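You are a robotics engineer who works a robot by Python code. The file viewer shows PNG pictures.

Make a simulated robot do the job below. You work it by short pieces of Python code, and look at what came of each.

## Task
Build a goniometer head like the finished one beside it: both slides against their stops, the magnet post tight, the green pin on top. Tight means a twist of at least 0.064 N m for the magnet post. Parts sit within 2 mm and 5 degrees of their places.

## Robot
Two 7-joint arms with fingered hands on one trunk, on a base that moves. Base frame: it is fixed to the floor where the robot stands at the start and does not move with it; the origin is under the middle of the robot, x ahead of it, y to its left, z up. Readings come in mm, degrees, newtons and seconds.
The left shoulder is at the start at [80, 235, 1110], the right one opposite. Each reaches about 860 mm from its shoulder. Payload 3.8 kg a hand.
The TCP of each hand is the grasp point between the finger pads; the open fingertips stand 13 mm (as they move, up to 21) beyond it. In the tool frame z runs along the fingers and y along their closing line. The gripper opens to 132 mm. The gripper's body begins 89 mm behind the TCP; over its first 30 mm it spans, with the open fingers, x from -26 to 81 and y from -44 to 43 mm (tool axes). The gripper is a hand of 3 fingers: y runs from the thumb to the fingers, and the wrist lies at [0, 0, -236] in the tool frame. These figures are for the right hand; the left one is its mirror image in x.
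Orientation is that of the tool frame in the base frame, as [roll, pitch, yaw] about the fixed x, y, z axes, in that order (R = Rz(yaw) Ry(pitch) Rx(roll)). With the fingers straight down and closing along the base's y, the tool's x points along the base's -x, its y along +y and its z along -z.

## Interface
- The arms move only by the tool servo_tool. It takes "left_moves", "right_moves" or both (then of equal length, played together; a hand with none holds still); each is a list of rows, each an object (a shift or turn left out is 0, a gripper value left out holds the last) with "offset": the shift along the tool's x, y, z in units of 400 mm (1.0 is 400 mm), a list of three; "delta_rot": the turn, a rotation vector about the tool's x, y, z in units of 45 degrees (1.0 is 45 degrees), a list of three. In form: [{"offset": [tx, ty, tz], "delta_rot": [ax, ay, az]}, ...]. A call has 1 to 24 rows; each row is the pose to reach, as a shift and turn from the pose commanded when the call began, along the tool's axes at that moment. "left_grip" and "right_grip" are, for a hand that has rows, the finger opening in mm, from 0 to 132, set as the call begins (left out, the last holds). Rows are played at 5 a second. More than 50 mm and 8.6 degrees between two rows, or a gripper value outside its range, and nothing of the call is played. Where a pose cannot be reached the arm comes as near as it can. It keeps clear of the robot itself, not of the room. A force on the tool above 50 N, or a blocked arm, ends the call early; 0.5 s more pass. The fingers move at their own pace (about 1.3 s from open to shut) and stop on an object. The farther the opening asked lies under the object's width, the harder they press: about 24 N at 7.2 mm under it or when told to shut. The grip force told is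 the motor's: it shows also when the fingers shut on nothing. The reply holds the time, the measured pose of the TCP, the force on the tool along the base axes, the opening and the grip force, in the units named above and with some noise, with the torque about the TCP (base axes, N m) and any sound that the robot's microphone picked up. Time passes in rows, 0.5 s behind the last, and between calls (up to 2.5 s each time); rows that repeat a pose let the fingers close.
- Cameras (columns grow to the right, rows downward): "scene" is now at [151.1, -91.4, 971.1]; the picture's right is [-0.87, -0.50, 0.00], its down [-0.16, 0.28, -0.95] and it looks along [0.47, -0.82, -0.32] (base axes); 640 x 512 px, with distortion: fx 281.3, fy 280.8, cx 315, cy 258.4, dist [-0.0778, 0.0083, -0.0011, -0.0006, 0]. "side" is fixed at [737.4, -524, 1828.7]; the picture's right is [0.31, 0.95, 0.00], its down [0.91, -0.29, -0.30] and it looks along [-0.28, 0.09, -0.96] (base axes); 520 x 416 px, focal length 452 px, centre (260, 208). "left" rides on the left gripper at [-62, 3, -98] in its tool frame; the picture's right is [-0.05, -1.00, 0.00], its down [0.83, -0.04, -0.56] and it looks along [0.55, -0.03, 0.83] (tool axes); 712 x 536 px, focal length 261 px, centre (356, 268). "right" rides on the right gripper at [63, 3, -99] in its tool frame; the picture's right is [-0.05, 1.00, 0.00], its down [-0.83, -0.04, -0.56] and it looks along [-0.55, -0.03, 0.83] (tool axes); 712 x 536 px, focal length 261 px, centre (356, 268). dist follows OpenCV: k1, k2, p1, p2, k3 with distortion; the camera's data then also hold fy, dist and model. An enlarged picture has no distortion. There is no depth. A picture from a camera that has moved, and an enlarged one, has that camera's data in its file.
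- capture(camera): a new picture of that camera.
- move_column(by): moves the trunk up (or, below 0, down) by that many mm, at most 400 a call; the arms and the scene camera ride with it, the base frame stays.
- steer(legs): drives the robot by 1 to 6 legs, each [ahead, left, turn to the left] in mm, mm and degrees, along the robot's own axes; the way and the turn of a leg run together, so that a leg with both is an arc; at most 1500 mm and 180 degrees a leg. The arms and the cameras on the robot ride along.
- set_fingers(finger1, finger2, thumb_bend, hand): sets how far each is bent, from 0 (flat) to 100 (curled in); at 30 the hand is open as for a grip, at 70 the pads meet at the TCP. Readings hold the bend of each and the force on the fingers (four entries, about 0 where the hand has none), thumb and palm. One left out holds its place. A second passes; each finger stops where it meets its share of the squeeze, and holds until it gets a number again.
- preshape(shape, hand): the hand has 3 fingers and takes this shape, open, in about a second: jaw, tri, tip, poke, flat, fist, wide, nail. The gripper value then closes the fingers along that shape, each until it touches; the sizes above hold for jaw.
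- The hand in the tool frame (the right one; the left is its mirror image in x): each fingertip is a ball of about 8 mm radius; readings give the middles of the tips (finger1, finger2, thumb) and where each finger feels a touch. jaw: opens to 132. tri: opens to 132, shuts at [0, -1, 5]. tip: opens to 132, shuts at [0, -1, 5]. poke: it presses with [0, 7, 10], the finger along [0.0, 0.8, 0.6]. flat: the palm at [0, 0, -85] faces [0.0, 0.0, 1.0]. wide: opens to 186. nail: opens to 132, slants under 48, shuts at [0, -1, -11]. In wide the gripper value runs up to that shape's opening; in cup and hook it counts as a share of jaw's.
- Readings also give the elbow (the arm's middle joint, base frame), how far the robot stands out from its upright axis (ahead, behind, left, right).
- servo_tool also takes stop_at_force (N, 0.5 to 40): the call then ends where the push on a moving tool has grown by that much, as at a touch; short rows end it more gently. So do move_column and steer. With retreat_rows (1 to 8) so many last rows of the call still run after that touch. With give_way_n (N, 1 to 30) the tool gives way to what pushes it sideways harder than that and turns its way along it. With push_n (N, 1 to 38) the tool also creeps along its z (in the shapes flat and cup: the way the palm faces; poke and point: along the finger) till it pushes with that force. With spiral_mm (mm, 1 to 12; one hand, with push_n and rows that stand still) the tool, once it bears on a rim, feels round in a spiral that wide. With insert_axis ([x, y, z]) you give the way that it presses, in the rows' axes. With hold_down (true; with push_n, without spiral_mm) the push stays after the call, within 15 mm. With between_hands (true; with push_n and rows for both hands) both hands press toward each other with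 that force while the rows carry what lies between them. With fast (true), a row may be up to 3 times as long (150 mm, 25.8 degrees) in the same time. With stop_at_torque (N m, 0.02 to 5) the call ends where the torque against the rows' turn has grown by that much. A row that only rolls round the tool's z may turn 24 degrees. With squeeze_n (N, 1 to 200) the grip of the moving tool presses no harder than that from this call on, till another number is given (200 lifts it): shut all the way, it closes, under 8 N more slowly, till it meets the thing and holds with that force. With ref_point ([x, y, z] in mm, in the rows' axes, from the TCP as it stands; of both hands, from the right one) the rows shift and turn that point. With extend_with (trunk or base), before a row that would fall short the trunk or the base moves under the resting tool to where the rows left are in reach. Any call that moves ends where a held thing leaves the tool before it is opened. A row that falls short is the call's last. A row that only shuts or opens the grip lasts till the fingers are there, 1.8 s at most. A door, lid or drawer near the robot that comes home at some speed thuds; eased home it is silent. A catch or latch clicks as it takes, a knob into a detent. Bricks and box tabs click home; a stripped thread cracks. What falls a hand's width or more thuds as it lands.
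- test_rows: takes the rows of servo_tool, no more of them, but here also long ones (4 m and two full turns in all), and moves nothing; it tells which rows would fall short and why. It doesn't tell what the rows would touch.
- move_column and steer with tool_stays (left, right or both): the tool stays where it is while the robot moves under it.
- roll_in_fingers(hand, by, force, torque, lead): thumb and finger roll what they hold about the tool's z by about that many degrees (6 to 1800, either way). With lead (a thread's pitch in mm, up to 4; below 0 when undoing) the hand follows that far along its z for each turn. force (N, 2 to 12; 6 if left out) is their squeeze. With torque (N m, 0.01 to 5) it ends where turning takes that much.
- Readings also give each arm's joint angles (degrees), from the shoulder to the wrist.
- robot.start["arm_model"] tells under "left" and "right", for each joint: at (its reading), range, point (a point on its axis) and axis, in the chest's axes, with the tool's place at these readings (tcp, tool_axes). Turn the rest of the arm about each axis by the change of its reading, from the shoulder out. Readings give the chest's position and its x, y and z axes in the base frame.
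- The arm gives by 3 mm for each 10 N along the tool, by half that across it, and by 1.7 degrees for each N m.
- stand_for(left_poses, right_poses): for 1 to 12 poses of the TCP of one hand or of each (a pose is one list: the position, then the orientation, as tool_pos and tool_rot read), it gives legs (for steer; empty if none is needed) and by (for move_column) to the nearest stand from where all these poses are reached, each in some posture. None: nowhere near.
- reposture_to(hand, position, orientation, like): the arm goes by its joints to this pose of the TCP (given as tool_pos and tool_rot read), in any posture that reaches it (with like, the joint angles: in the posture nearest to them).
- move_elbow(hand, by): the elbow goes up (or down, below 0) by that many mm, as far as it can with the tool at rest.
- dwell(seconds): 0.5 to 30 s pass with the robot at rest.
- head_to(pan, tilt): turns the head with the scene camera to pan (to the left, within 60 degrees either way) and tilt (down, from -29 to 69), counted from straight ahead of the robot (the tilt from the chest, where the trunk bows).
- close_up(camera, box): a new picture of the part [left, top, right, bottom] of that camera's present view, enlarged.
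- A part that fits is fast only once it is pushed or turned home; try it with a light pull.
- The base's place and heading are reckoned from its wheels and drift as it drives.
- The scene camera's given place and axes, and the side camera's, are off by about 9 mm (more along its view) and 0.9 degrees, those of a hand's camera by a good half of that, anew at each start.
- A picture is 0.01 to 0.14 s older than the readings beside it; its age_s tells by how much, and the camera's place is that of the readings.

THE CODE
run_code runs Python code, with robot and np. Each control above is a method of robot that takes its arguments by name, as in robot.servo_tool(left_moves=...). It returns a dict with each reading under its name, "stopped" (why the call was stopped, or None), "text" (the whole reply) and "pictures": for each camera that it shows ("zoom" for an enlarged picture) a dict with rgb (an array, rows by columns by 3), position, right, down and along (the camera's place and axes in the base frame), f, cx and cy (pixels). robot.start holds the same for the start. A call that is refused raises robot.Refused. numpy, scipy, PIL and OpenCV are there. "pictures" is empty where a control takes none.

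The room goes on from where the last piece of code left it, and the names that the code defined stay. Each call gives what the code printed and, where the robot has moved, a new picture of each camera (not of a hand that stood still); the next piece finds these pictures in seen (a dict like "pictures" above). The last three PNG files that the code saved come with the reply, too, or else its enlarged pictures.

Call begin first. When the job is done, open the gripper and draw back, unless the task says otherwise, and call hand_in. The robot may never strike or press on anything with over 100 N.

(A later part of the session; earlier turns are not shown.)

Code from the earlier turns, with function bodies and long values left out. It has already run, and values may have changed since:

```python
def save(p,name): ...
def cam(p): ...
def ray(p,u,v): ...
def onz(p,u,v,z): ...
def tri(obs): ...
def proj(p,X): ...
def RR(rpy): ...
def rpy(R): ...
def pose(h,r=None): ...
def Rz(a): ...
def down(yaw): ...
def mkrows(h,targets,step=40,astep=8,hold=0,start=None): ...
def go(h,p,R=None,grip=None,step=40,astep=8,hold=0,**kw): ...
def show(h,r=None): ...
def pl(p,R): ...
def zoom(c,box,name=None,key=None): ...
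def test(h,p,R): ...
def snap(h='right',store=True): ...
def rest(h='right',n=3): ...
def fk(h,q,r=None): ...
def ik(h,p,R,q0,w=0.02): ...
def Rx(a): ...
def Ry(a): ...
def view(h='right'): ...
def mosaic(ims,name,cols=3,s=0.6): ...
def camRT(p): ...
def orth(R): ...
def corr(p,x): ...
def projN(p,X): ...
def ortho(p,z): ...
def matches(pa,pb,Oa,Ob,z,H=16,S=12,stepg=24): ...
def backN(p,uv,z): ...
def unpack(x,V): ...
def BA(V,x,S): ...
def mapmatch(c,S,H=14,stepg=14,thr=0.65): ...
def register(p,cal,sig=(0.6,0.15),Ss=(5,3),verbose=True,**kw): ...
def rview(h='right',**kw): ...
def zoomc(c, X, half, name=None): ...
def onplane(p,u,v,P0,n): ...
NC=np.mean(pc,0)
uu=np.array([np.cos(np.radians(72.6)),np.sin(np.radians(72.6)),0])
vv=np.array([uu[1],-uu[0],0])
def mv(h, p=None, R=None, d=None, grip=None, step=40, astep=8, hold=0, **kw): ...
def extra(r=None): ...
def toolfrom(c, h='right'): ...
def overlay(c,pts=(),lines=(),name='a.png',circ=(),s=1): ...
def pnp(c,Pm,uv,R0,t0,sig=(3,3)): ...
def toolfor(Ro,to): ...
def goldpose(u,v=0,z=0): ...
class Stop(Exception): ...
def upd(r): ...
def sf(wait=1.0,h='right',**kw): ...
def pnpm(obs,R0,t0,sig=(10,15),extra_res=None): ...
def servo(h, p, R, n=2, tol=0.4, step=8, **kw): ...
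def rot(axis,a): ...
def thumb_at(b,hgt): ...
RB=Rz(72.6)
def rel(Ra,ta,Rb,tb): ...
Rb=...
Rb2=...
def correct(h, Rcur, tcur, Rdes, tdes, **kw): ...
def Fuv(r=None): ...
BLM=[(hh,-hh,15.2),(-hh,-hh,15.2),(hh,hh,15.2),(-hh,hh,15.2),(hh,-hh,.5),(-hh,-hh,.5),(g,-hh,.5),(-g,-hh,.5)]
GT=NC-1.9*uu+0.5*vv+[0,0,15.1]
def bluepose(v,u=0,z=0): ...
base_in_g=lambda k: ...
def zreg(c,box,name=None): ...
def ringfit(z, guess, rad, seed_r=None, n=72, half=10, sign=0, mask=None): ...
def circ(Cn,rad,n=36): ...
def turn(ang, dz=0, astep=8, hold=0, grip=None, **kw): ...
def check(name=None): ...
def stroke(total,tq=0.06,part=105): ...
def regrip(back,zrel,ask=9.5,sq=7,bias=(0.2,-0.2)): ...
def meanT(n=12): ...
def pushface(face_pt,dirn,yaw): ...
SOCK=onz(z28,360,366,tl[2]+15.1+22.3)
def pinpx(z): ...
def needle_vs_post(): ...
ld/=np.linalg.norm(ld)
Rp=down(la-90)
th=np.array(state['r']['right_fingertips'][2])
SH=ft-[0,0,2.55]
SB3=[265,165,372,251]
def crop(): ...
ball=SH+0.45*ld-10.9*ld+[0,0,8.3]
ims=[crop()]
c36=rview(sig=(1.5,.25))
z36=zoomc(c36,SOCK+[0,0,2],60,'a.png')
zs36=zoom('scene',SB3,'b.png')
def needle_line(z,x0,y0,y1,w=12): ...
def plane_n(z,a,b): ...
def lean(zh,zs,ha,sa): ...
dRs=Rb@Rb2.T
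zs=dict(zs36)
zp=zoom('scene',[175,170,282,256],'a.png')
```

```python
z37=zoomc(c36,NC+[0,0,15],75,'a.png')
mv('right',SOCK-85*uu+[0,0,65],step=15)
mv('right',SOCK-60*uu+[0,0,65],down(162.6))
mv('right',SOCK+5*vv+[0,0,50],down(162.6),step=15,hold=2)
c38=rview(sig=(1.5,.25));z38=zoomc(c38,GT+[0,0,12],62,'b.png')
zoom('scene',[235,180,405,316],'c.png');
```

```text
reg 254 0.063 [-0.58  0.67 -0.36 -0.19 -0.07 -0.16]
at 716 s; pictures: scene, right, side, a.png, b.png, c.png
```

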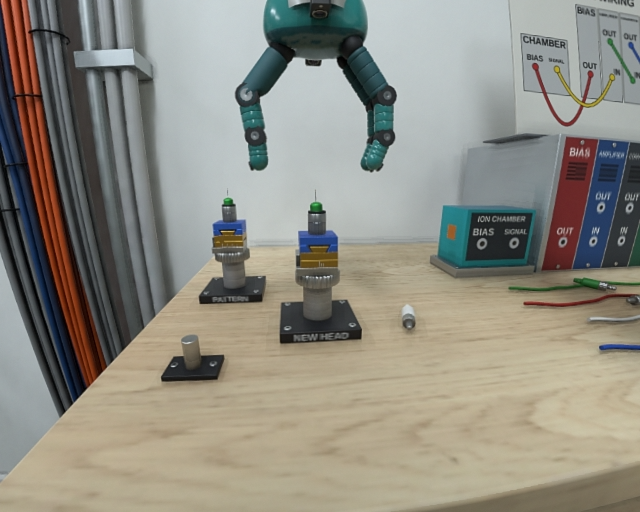

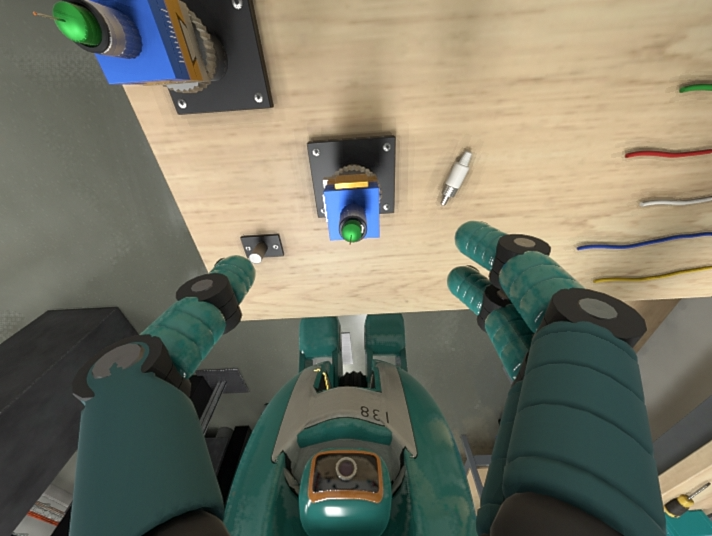

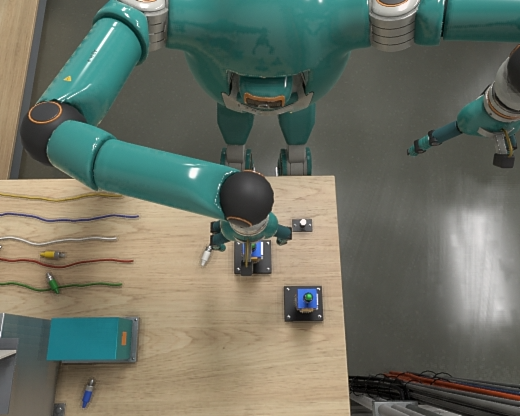

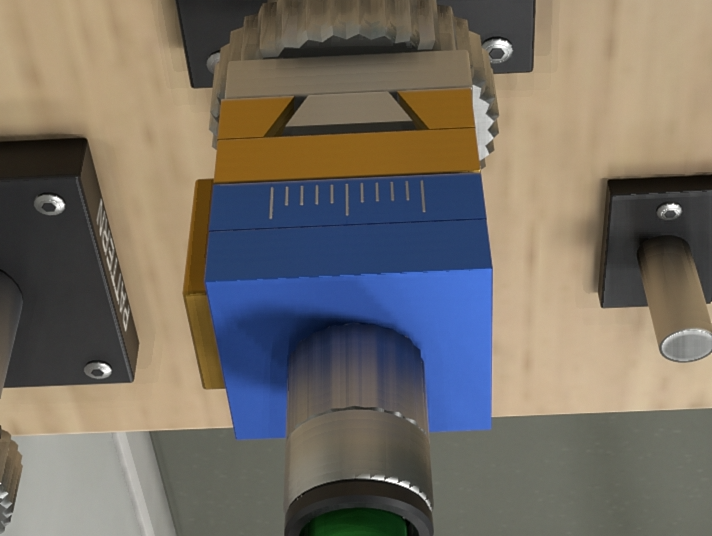

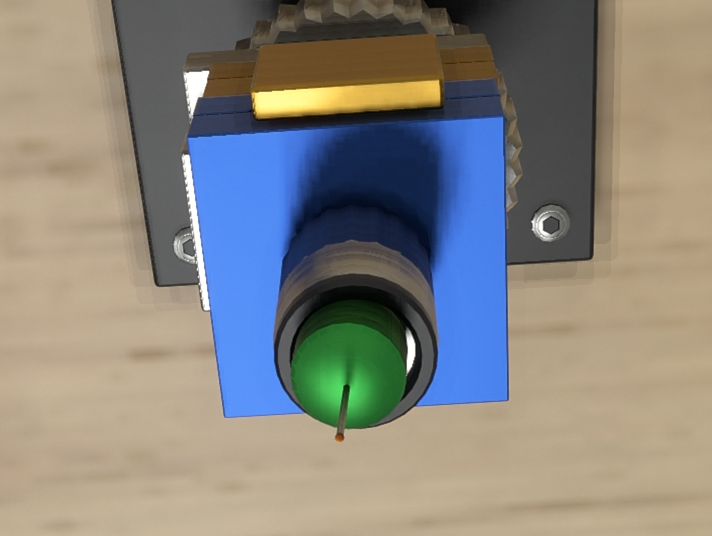

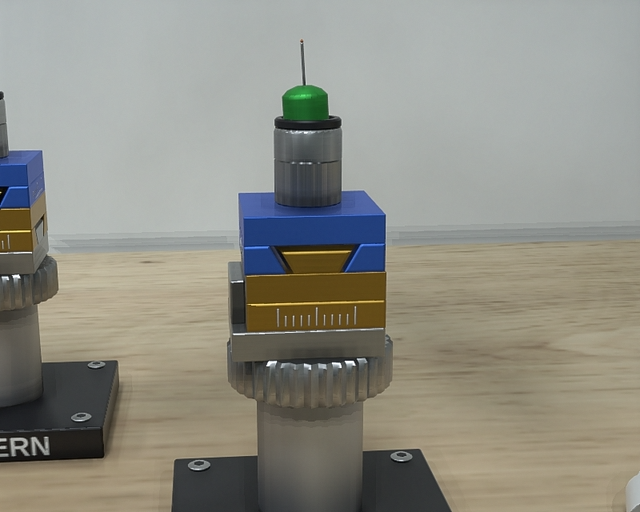

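```python
Rl,tl=pnpm([(z38,BLM[:4],[(189,138),(503,116),(224,417),(509,400)])],Rz(72.6),GT,sig=(0.7,0.5));print('blue now',rel(RB,NC,Rl,tl),'(pressed home earlier: -1.94, -0.74)')
mv('right',d=(0,0,50),step=15)
mv('right',(420,-680,1090),down(140),grip=132,hold=3);show('right');extra()
r=upd(robot.dwell(seconds=3))
zoom('scene',[180,175,380,335],'a.png')
now=robot.capture(camera='side')['pictures']['side']['rgb']
mosaic([robot.start['pictures']['side']['rgb'],now],'b.png',2,1.3)
```

```text
pnp rms px 0.82 dx [ 0.13 -0.18 -0.3   0.09 -0.02  0.29]
blue now (array([-2.03, -0.68, 14.8 ]), array([ 0.01, -0.1 ,  0.29])) (pressed home earlier: -1.94, -0.74)
right pos [419.4, -680.1, 1088.7] rot [179.8, 0.0, -40.3] F [-0.3, -0.5, 0.3] T [-0.01, -0.01, -0.03] open 131.1 gf 0.0 q [126.6, 85.6, -73.9, 109.5, -63.6, 103.3, -12.1]
  > right joints allow a turn about the tool's z of: [190.0, -160.0]
  > stops so far: 1
at 722 s; pictures: scene, right, side, a.png, b.png
```

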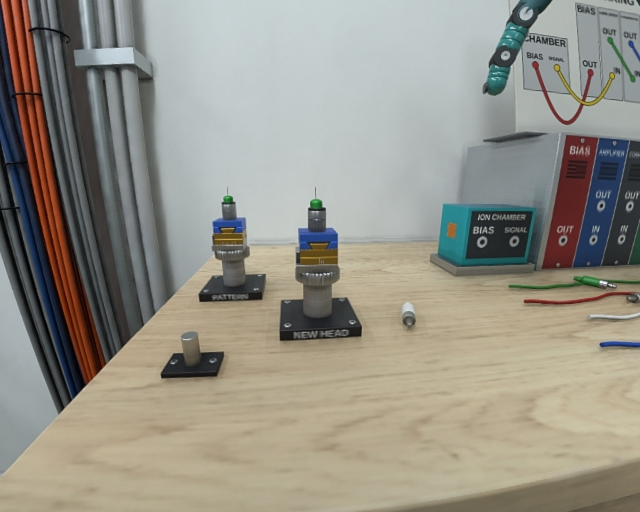

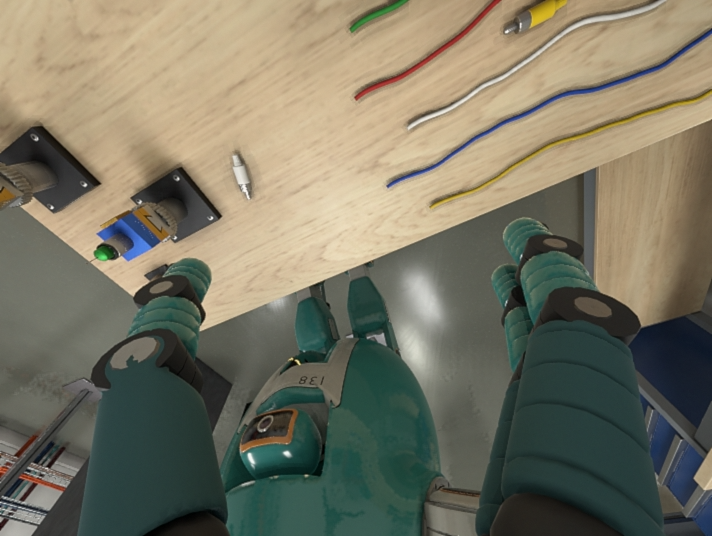

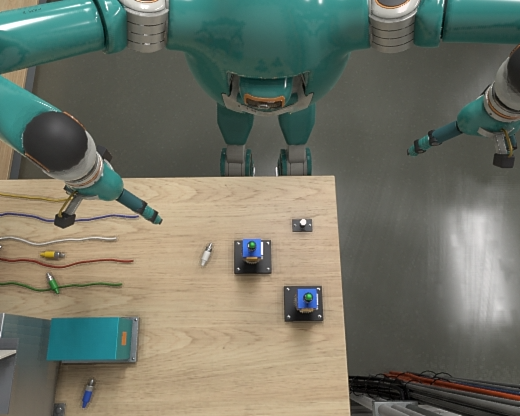

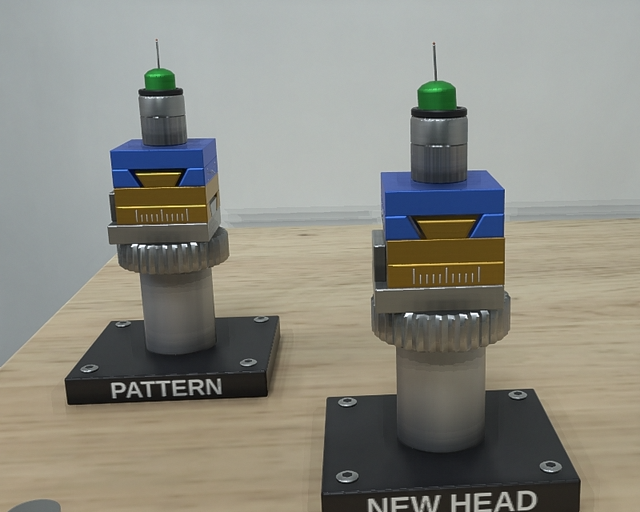

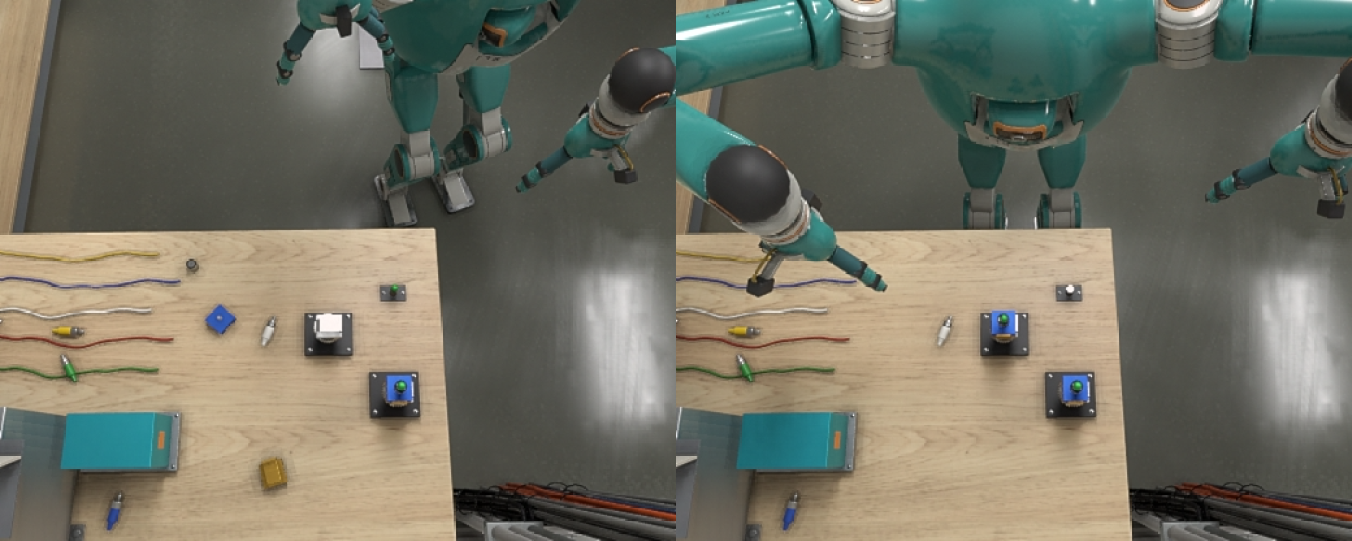

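Request:
hand_in()

```text
Handed in.
```

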